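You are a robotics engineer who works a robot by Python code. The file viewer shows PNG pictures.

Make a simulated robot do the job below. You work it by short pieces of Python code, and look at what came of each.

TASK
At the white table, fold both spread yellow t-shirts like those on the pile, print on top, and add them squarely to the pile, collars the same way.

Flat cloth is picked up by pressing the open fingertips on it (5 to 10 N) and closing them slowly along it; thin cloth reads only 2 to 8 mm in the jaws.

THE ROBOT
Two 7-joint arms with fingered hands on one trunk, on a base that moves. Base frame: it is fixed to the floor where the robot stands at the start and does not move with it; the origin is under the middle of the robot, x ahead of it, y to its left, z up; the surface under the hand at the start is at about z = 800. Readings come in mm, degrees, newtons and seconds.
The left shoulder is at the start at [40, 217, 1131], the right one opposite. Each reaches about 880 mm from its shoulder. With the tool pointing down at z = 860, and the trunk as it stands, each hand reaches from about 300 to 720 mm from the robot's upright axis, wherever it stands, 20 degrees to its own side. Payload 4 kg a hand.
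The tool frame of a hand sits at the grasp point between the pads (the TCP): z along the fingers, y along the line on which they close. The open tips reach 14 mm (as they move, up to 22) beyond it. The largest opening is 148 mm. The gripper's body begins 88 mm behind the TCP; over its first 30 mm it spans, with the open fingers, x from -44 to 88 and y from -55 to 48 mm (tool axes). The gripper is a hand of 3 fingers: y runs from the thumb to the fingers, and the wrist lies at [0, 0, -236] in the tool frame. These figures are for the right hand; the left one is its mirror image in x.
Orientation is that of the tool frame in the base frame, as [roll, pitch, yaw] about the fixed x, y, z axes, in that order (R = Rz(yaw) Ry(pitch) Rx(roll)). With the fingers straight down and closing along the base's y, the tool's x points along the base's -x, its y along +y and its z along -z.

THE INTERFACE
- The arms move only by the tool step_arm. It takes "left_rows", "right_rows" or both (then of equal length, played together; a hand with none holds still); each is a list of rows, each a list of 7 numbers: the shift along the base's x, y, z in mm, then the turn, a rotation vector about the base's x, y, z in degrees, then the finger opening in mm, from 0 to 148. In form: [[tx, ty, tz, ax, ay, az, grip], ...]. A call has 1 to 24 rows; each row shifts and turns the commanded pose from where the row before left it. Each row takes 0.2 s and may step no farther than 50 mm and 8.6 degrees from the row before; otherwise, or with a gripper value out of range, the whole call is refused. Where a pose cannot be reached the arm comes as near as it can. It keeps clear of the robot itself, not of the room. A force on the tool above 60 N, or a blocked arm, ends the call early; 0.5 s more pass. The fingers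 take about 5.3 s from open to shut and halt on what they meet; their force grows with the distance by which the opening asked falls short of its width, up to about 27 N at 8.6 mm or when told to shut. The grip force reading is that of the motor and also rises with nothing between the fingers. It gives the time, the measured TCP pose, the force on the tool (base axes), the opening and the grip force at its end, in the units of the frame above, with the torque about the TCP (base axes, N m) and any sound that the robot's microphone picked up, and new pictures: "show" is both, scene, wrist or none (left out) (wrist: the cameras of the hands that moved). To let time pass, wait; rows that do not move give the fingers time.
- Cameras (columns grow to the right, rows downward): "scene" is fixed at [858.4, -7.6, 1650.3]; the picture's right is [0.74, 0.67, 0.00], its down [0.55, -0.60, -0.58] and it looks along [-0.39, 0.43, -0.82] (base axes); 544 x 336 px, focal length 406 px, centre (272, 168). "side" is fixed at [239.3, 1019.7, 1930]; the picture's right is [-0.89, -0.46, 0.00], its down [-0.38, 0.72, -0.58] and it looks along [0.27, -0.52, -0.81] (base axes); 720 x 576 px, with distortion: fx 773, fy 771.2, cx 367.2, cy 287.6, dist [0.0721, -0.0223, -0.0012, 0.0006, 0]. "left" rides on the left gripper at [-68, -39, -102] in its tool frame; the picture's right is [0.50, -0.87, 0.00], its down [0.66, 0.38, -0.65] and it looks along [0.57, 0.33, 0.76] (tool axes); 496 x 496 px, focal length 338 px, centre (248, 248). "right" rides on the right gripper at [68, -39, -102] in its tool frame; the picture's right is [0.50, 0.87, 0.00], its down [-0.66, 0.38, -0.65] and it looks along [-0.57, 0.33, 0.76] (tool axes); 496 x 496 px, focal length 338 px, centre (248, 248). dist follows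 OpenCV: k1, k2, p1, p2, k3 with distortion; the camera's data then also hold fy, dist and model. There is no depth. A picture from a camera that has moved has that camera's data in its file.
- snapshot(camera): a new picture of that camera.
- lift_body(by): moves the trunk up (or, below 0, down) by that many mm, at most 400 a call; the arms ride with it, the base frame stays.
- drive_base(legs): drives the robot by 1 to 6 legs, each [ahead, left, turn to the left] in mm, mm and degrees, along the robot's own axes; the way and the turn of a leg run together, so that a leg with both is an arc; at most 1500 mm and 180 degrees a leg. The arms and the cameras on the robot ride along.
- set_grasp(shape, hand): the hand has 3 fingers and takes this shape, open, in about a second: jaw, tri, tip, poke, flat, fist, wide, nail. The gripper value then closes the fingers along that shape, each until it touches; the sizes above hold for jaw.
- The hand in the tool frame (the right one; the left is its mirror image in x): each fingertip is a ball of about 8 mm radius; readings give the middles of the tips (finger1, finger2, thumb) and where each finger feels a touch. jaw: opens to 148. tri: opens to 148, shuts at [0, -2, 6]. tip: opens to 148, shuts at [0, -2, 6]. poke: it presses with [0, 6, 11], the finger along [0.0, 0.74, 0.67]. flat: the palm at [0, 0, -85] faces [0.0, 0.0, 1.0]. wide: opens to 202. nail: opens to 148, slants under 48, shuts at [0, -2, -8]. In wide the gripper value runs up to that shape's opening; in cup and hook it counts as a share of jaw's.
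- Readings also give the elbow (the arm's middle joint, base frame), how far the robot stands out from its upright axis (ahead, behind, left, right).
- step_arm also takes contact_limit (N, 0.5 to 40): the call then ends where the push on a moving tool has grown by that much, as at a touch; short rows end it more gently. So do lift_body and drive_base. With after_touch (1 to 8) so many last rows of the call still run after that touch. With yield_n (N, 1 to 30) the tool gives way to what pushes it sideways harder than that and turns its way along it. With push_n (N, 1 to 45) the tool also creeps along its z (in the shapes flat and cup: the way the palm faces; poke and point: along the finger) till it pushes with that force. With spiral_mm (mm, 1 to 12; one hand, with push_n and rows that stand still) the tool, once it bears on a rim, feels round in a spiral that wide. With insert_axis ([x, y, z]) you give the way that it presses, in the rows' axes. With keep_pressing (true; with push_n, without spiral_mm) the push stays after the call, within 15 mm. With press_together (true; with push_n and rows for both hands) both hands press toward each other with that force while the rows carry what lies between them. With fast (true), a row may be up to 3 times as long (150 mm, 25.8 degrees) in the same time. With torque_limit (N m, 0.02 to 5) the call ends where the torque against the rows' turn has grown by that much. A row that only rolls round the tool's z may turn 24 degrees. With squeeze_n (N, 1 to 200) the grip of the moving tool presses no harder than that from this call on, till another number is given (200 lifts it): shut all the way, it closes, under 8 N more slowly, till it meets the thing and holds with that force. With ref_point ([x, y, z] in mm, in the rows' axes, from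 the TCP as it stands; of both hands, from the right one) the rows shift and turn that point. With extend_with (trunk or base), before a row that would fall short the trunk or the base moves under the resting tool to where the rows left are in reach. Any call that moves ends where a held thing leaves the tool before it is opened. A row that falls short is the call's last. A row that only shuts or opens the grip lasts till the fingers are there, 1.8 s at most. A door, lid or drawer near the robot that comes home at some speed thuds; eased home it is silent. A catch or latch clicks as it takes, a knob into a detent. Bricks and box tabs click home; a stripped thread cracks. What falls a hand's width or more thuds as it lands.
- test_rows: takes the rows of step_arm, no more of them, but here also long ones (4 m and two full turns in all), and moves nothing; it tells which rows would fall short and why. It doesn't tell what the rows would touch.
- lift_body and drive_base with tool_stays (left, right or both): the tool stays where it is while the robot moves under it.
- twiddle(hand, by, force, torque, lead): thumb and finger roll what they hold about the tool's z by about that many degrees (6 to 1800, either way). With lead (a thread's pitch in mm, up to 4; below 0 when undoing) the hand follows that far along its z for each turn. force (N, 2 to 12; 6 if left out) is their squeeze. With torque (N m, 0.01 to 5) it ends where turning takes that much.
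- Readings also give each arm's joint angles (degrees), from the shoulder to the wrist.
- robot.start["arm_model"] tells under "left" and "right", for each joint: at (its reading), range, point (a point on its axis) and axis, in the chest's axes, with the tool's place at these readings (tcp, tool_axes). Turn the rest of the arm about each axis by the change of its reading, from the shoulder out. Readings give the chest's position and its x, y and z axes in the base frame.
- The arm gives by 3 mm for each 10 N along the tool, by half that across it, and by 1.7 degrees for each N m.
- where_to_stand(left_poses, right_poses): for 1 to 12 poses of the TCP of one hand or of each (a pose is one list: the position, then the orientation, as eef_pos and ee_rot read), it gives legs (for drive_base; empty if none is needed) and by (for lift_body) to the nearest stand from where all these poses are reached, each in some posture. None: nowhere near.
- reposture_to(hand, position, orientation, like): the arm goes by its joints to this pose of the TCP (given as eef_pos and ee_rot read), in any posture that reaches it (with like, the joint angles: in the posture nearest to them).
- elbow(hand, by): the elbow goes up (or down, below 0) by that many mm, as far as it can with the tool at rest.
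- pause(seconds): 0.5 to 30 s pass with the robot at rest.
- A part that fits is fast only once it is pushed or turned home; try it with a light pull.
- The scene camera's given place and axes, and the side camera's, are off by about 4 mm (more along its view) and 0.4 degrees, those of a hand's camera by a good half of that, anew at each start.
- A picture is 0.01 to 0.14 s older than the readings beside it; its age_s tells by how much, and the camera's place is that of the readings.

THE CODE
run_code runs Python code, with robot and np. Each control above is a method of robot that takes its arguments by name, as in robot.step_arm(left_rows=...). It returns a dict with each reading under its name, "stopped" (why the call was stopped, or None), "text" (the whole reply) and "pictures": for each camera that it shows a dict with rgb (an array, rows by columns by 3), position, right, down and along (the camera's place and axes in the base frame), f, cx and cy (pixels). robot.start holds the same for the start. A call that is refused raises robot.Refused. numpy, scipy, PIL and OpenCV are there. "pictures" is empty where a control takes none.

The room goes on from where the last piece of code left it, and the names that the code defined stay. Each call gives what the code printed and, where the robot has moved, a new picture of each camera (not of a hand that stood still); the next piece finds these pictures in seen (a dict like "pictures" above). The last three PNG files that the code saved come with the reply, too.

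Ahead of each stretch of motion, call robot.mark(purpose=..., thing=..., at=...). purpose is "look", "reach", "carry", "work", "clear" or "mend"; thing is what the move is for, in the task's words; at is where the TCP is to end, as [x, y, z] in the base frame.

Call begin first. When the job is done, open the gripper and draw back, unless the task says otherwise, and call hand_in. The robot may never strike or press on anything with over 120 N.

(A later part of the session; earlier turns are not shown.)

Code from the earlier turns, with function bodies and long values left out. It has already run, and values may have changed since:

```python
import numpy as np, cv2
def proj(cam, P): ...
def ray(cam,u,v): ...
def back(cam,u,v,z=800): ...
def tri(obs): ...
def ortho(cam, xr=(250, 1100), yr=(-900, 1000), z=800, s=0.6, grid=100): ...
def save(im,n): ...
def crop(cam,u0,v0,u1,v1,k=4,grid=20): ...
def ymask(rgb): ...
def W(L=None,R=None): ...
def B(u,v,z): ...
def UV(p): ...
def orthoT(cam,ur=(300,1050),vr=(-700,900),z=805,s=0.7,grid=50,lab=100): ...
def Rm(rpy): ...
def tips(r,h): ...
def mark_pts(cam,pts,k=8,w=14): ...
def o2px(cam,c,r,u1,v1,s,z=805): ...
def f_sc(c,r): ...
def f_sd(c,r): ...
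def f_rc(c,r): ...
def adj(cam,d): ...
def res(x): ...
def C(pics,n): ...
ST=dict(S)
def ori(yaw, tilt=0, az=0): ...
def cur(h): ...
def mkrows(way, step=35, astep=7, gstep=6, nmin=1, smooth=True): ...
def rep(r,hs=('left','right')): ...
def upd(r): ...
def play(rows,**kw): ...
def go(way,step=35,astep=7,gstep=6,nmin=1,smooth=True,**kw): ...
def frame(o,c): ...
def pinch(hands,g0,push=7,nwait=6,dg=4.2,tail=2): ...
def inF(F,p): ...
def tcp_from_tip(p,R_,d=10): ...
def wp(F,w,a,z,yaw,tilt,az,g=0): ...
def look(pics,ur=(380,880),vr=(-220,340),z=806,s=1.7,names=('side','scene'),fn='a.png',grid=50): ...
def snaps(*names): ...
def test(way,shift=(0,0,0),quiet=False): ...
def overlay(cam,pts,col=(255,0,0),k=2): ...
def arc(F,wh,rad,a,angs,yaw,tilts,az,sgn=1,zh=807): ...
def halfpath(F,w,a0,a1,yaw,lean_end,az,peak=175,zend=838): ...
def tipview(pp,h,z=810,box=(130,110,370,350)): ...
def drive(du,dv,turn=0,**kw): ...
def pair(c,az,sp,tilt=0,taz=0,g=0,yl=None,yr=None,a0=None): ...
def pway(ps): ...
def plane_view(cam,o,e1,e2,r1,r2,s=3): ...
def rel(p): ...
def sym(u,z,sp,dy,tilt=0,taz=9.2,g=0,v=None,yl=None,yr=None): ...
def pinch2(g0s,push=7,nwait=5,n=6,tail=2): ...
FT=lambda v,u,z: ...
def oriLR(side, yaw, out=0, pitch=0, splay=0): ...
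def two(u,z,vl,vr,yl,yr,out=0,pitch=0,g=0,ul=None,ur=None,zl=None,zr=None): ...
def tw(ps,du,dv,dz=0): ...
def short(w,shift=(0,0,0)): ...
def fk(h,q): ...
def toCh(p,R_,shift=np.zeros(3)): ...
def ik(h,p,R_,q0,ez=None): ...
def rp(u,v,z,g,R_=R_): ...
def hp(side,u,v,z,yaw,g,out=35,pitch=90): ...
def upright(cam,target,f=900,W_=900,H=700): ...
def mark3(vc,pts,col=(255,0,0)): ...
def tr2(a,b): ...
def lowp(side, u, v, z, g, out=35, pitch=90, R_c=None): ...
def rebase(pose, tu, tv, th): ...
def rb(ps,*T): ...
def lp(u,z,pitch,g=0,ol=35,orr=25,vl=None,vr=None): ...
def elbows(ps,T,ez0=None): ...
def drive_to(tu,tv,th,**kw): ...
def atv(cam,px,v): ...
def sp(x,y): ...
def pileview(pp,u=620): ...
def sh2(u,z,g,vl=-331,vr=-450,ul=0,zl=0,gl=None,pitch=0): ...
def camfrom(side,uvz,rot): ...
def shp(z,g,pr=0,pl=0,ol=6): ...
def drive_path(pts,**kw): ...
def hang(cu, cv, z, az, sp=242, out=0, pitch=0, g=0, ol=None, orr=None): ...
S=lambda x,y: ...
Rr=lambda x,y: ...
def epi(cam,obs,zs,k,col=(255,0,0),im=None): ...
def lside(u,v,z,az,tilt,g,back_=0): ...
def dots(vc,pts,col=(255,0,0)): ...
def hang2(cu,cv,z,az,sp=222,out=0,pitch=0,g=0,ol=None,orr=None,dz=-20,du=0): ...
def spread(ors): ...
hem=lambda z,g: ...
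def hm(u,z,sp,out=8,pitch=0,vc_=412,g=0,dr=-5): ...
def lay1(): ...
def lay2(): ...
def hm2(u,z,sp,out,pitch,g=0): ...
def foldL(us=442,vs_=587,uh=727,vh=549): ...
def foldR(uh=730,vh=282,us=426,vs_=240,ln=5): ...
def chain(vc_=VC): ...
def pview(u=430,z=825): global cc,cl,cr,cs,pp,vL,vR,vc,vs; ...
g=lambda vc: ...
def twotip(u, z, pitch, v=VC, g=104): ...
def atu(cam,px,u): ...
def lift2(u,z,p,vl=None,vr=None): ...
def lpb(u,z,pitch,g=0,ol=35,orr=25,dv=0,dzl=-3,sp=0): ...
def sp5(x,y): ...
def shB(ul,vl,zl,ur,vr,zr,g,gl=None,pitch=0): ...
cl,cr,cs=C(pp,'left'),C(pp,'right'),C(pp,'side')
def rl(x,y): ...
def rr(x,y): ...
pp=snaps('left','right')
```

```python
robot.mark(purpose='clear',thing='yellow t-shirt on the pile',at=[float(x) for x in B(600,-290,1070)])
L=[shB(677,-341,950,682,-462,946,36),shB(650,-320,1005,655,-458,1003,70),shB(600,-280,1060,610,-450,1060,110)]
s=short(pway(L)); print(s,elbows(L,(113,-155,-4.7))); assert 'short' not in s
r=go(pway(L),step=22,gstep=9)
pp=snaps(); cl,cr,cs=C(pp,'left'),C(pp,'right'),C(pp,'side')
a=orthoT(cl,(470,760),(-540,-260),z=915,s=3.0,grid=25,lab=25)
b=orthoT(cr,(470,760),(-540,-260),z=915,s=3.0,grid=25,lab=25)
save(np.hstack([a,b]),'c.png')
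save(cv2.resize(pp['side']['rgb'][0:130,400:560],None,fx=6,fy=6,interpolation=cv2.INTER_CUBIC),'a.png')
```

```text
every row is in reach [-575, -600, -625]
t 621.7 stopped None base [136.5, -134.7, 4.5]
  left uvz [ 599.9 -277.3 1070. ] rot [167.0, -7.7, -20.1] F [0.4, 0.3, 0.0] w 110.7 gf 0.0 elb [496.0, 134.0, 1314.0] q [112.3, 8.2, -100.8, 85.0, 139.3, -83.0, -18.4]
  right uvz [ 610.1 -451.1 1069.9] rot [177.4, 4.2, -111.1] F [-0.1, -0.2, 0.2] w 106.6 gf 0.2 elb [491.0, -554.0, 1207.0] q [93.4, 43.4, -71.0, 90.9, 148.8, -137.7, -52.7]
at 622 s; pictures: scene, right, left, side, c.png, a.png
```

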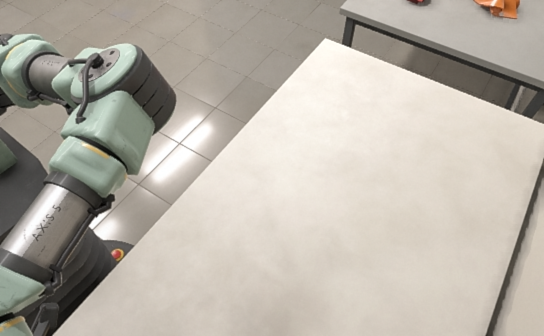

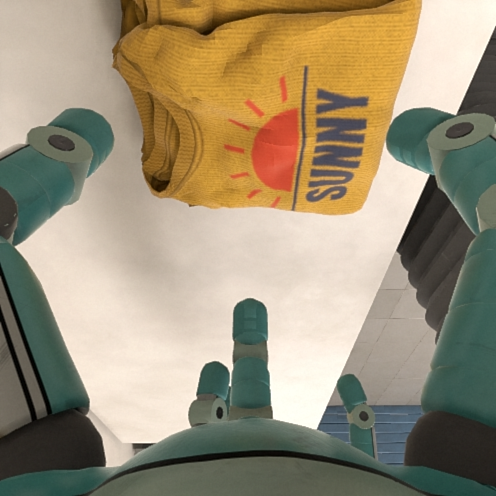

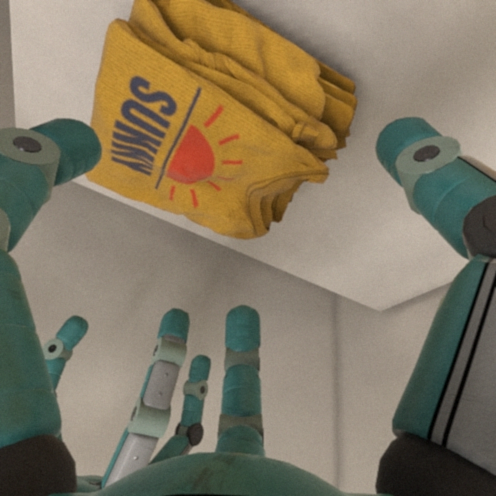

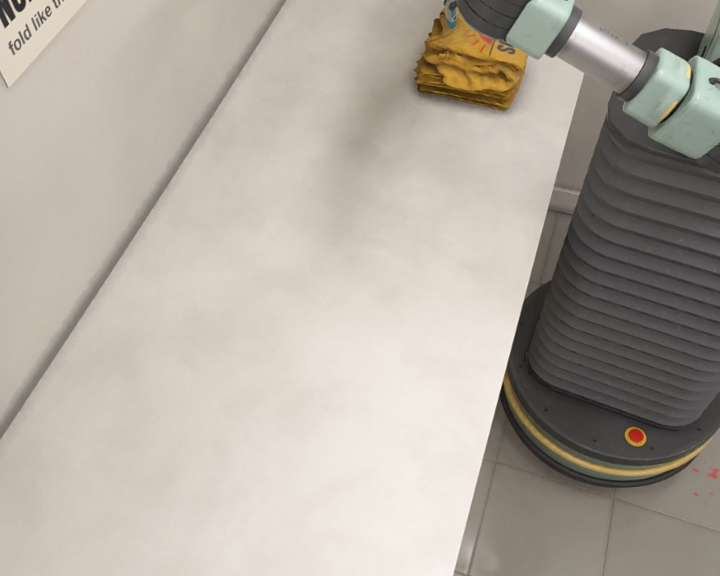

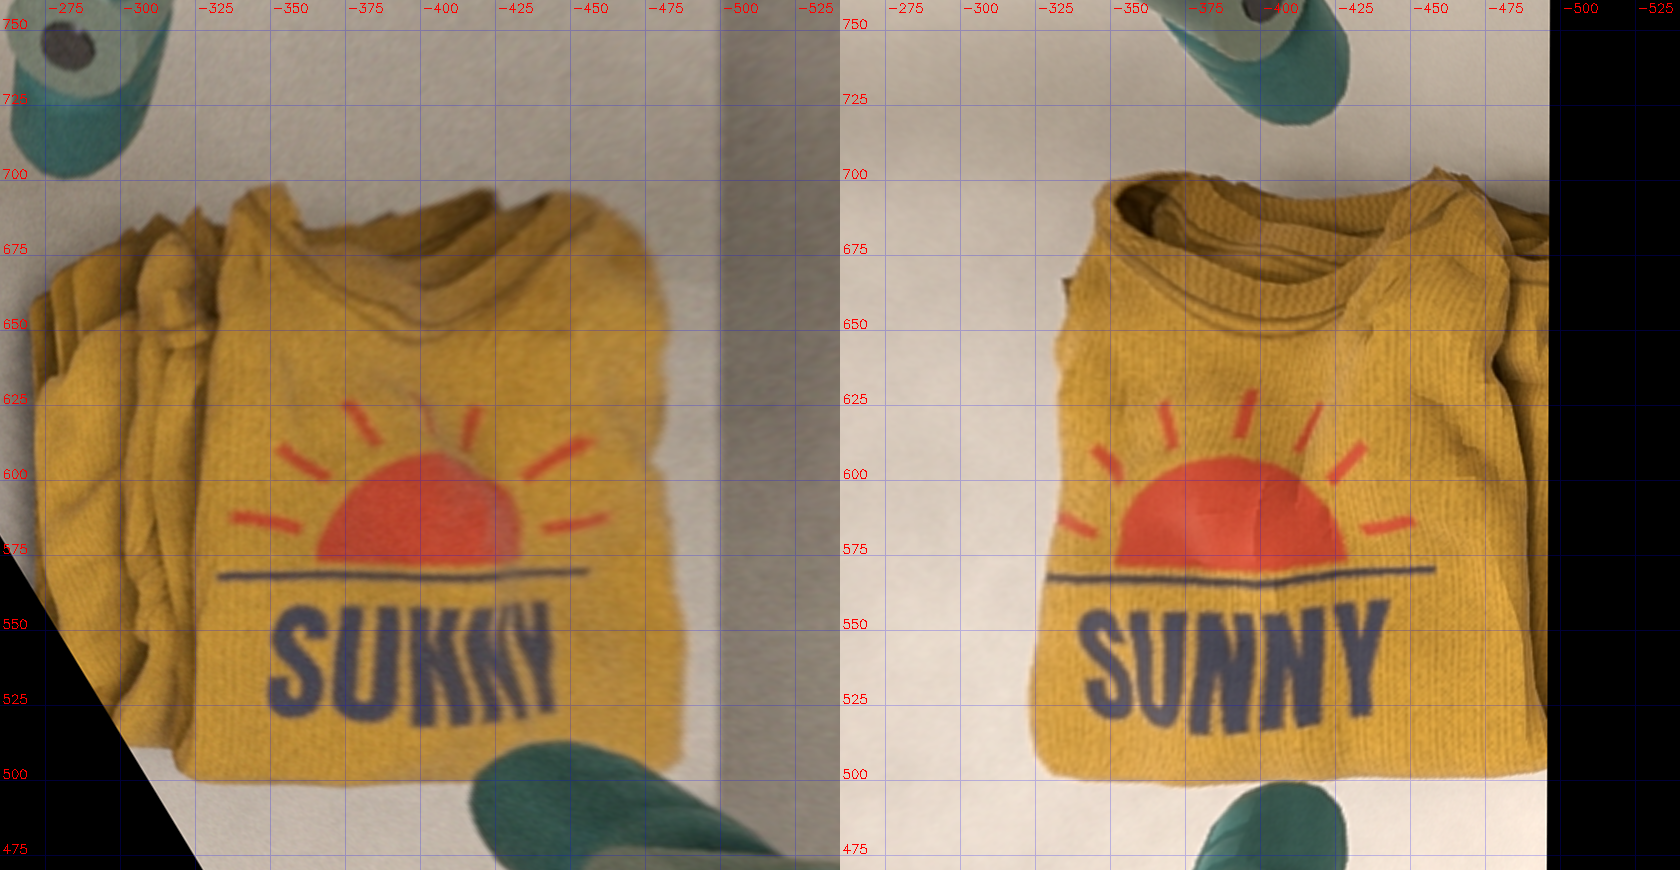

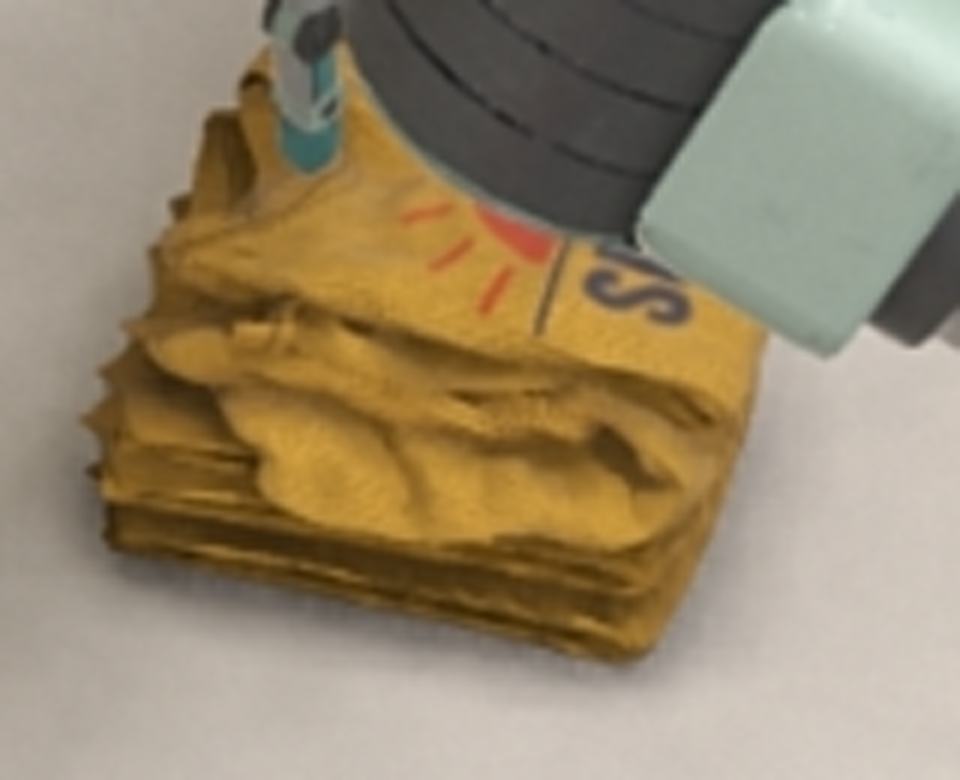

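```python
old=pp
r=upd(robot.pause(seconds=2))
pp=snaps(); cl,cr,cs=C(pp,'left'),C(pp,'right'),C(pp,'side')
for nm,o in (('line R',[(cl,157,188),(cr,306,66)]),('line L',[(cl,200,89),(cr,294,210)]),('collar L',[(cl,327,170),(cr,160,196)]),('nose L',[(cl,113,20),(cr,360,208)])):
    X,e=tri(o); print(nm,UV(X).round(0),np.round(e,1))
print('change',[float(np.abs(cv2.GaussianBlur(pp[h]['rgb'],(7,7),0).astype(float)-cv2.GaussianBlur(old[h]['rgb'],(7,7),0)).mean().round(2)) for h in ('left','right')])
save(np.hstack([cv2.resize(g({'rgb':pp['left']['rgb']})[0:260,70:380],None,fx=3,fy=3,interpolation=cv2.INTER_CUBIC),cv2.resize(pp['right']['rgb'][0:260,100:430],None,fx=3,fy=3,interpolation=cv2.INTER_CUBIC)]),'b.png')
s0=robot.start['pictures']['side']['rgb']
save(np.hstack([cv2.resize(s0[0:130,400:560],None,fx=5,fy=5,interpolation=cv2.INTER_CUBIC),cv2.resize(pp['side']['rgb'][0:130,400:560],None,fx=5,fy=5,interpolation=cv2.INTER_CUBIC)]),'a.png')
print([[UV(t).round(0) for t in tips(ST,h)] for h in ('left','right')])
```

```text
line R [ 570. -457.  912.] [0.1 0.1]
line L [ 567. -331.  918.] [0.5 0.5]
collar L [ 694. -343.  910.] [0.1 0.1]
nose L [ 499. -325.  908.] [0.3 0.3]
change [5.91, 8.69]
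[[array([ 536., -279., 1064.]), array([ 630., -332., 1078.]), array([ 632., -226., 1050.])], [array([ 556., -482., 1061.]), array([ 609., -388., 1068.]), array([ 664., -481., 1061.])]]
at 624 s; pictures: scene, side, b.png, a.png
```

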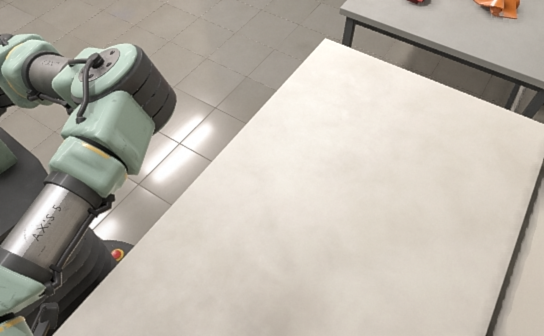

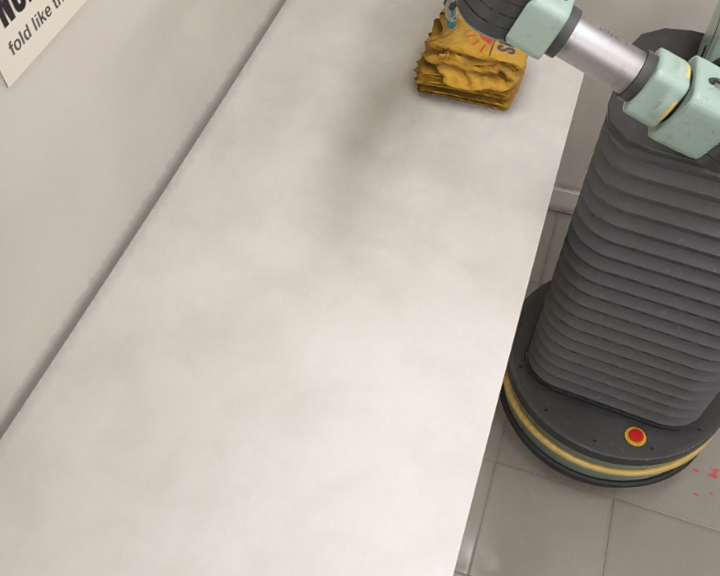

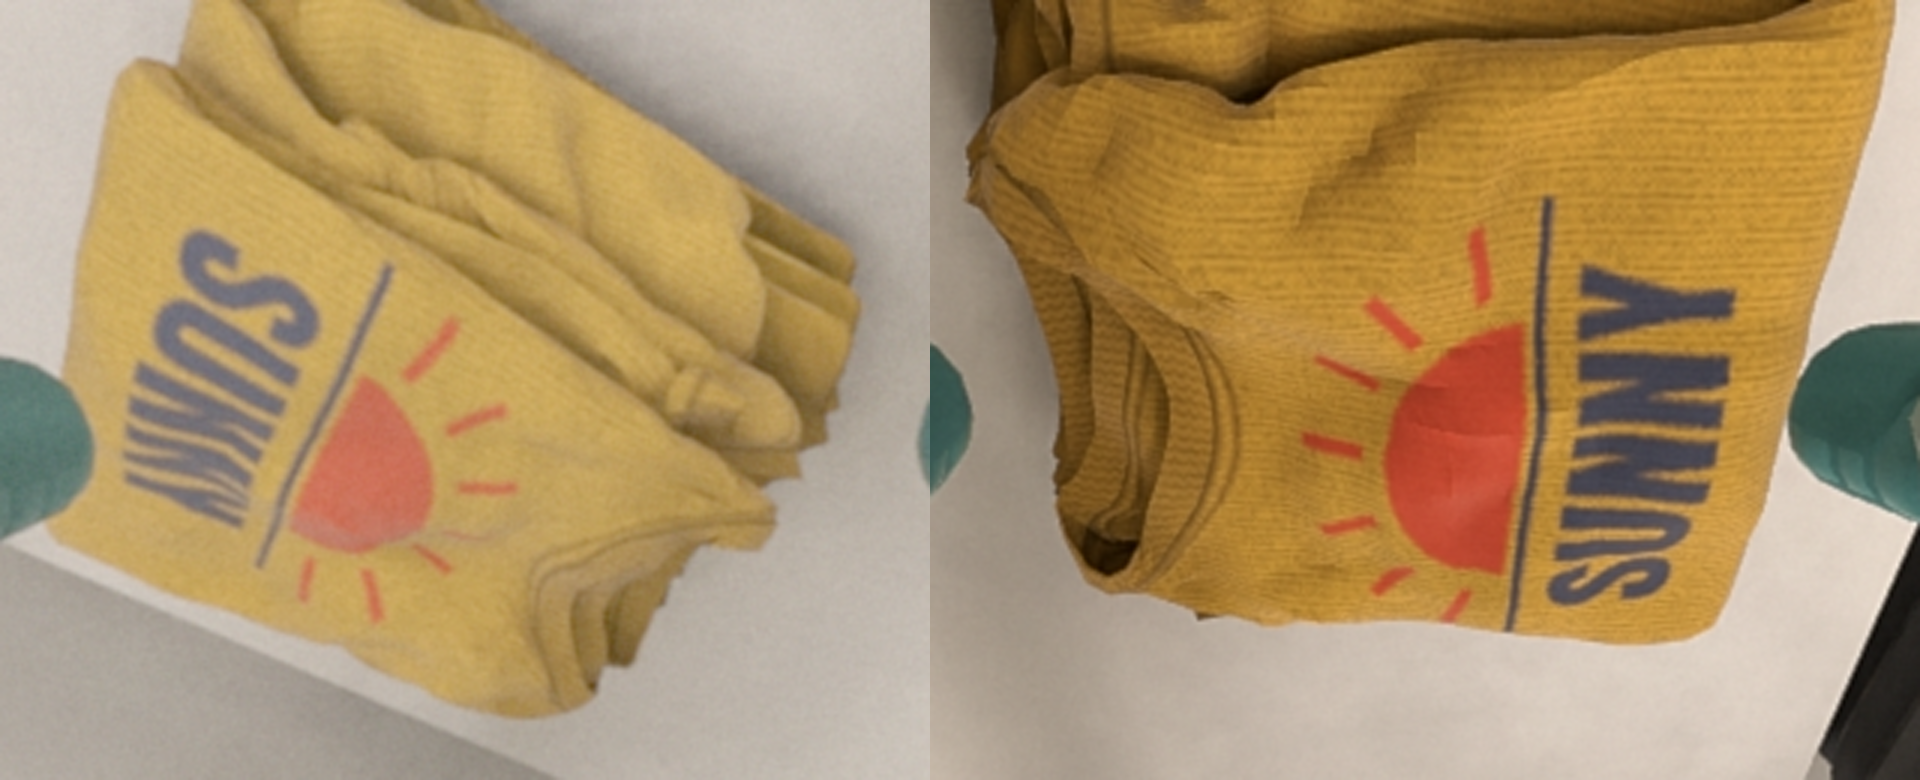

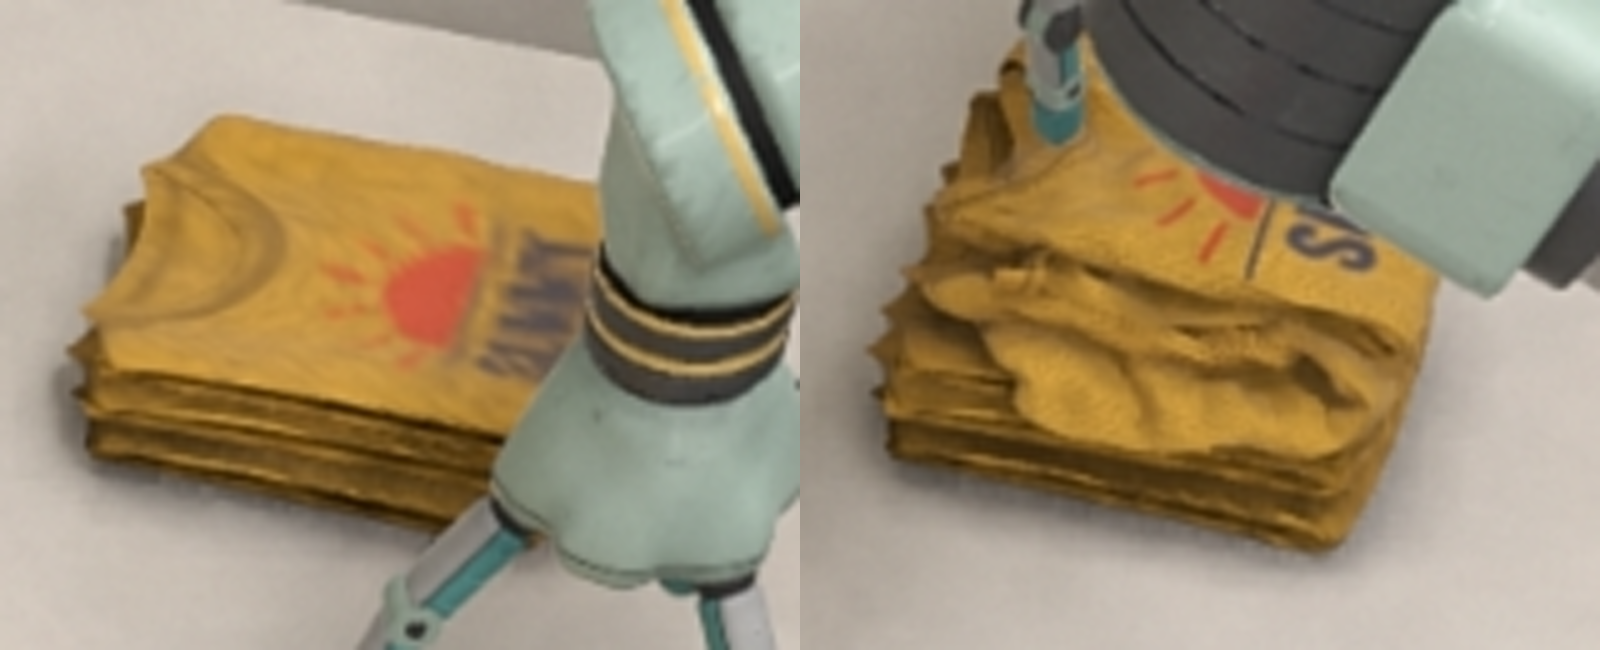

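```python
def ql(x,y): return (x/3+70,y/3)
def qs(x,y): return ((x-800)/5+400,y/5)
print(UV(cl['position']).round(0))
for nm,o in (('A hem corner',[(cl,*ql(748,205)),(cs,*qs(1015,408))]),('A notch',[(cl,*ql(745,240)),(cs,*qs(1022,385))]),('A crease end',[(cl,*ql(557,62)),(cs,*qs(1140,448))]),('pile top corner',[(cl,*ql(858,298)),(cs,*qs(906,372))]),('pile 2nd corner',[(cl,*ql(850,243)),(cs,*qs(890,415))])):
    X,e=tri(o); print(nm,UV(X).round(0),np.round(e,1))
for z in (850,860,870): print(z,[UV(back(cl,*ql(*p),z)).round(0) for p in ((735,185),(640,120),(520,35))],[UV(back(cs,*qs(*p),z)).round(0) for p in ((1050,440),(1200,452),(1330,455))])
ims=[orthoT(c,(480,740),(-380,-260),z=z,s=3.2,grid=25,lab=25) for z in (850,865) for c in (cl,cs)]
save(np.hstack(ims),'c.png')
```

```text
[ 561. -185. 1151.]
A hem corner [ 650. -297.  856.] [0.5 0.5]
A notch [ 650. -301.  866.] [1.3 1.3]
A crease end [ 591. -296.  851.] [5. 5.]
pile top corner [ 696. -302.  857.] [3. 3.]
pile 2nd corner [ 698. -301.  832.] [7.3 7.3]
850 [array([ 644., -297.,  850.]), array([ 612., -297.,  850.]), array([ 575., -297.,  850.])] [array([ 633., -290.,  850.]), array([ 572., -302.,  850.]), array([ 521., -316.,  850.])]
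860 [array([ 642., -293.,  860.]), array([ 611., -293.,  860.]), array([ 574., -293.,  860.])] [array([ 630., -278.,  860.]), array([ 570., -290.,  860.]), array([ 520., -304.,  860.])]
870 [array([ 639., -290.,  870.]), array([ 609., -290.,  870.]), array([ 574., -289.,  870.])] [array([ 628., -267.,  870.]), array([ 569., -278.,  870.]), array([ 518., -292.,  870.])]
at 624 s; pictures: c.png
```

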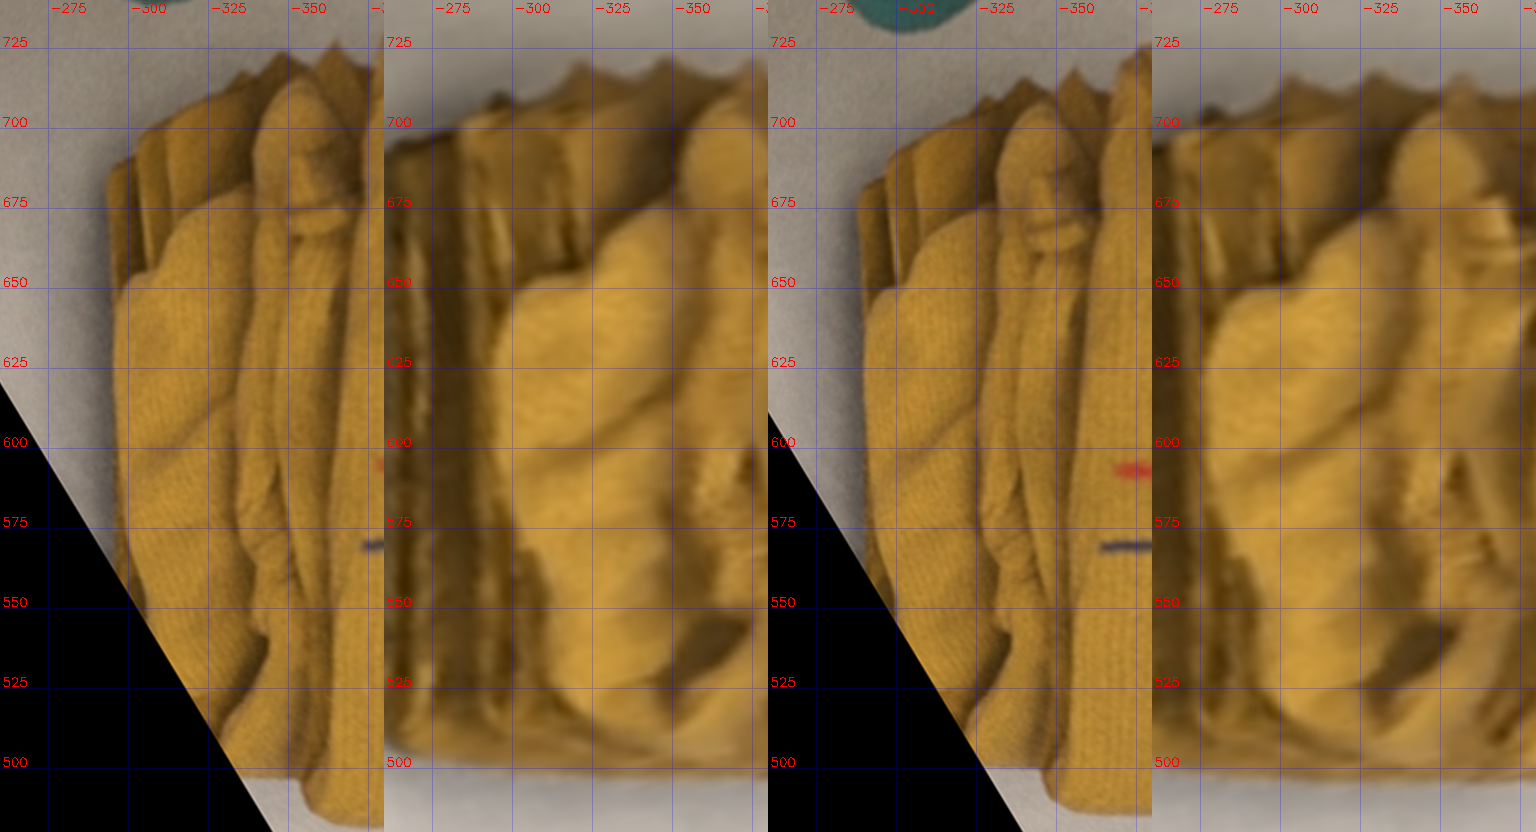

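Request:
hand_in()

```text
Handed in.
```

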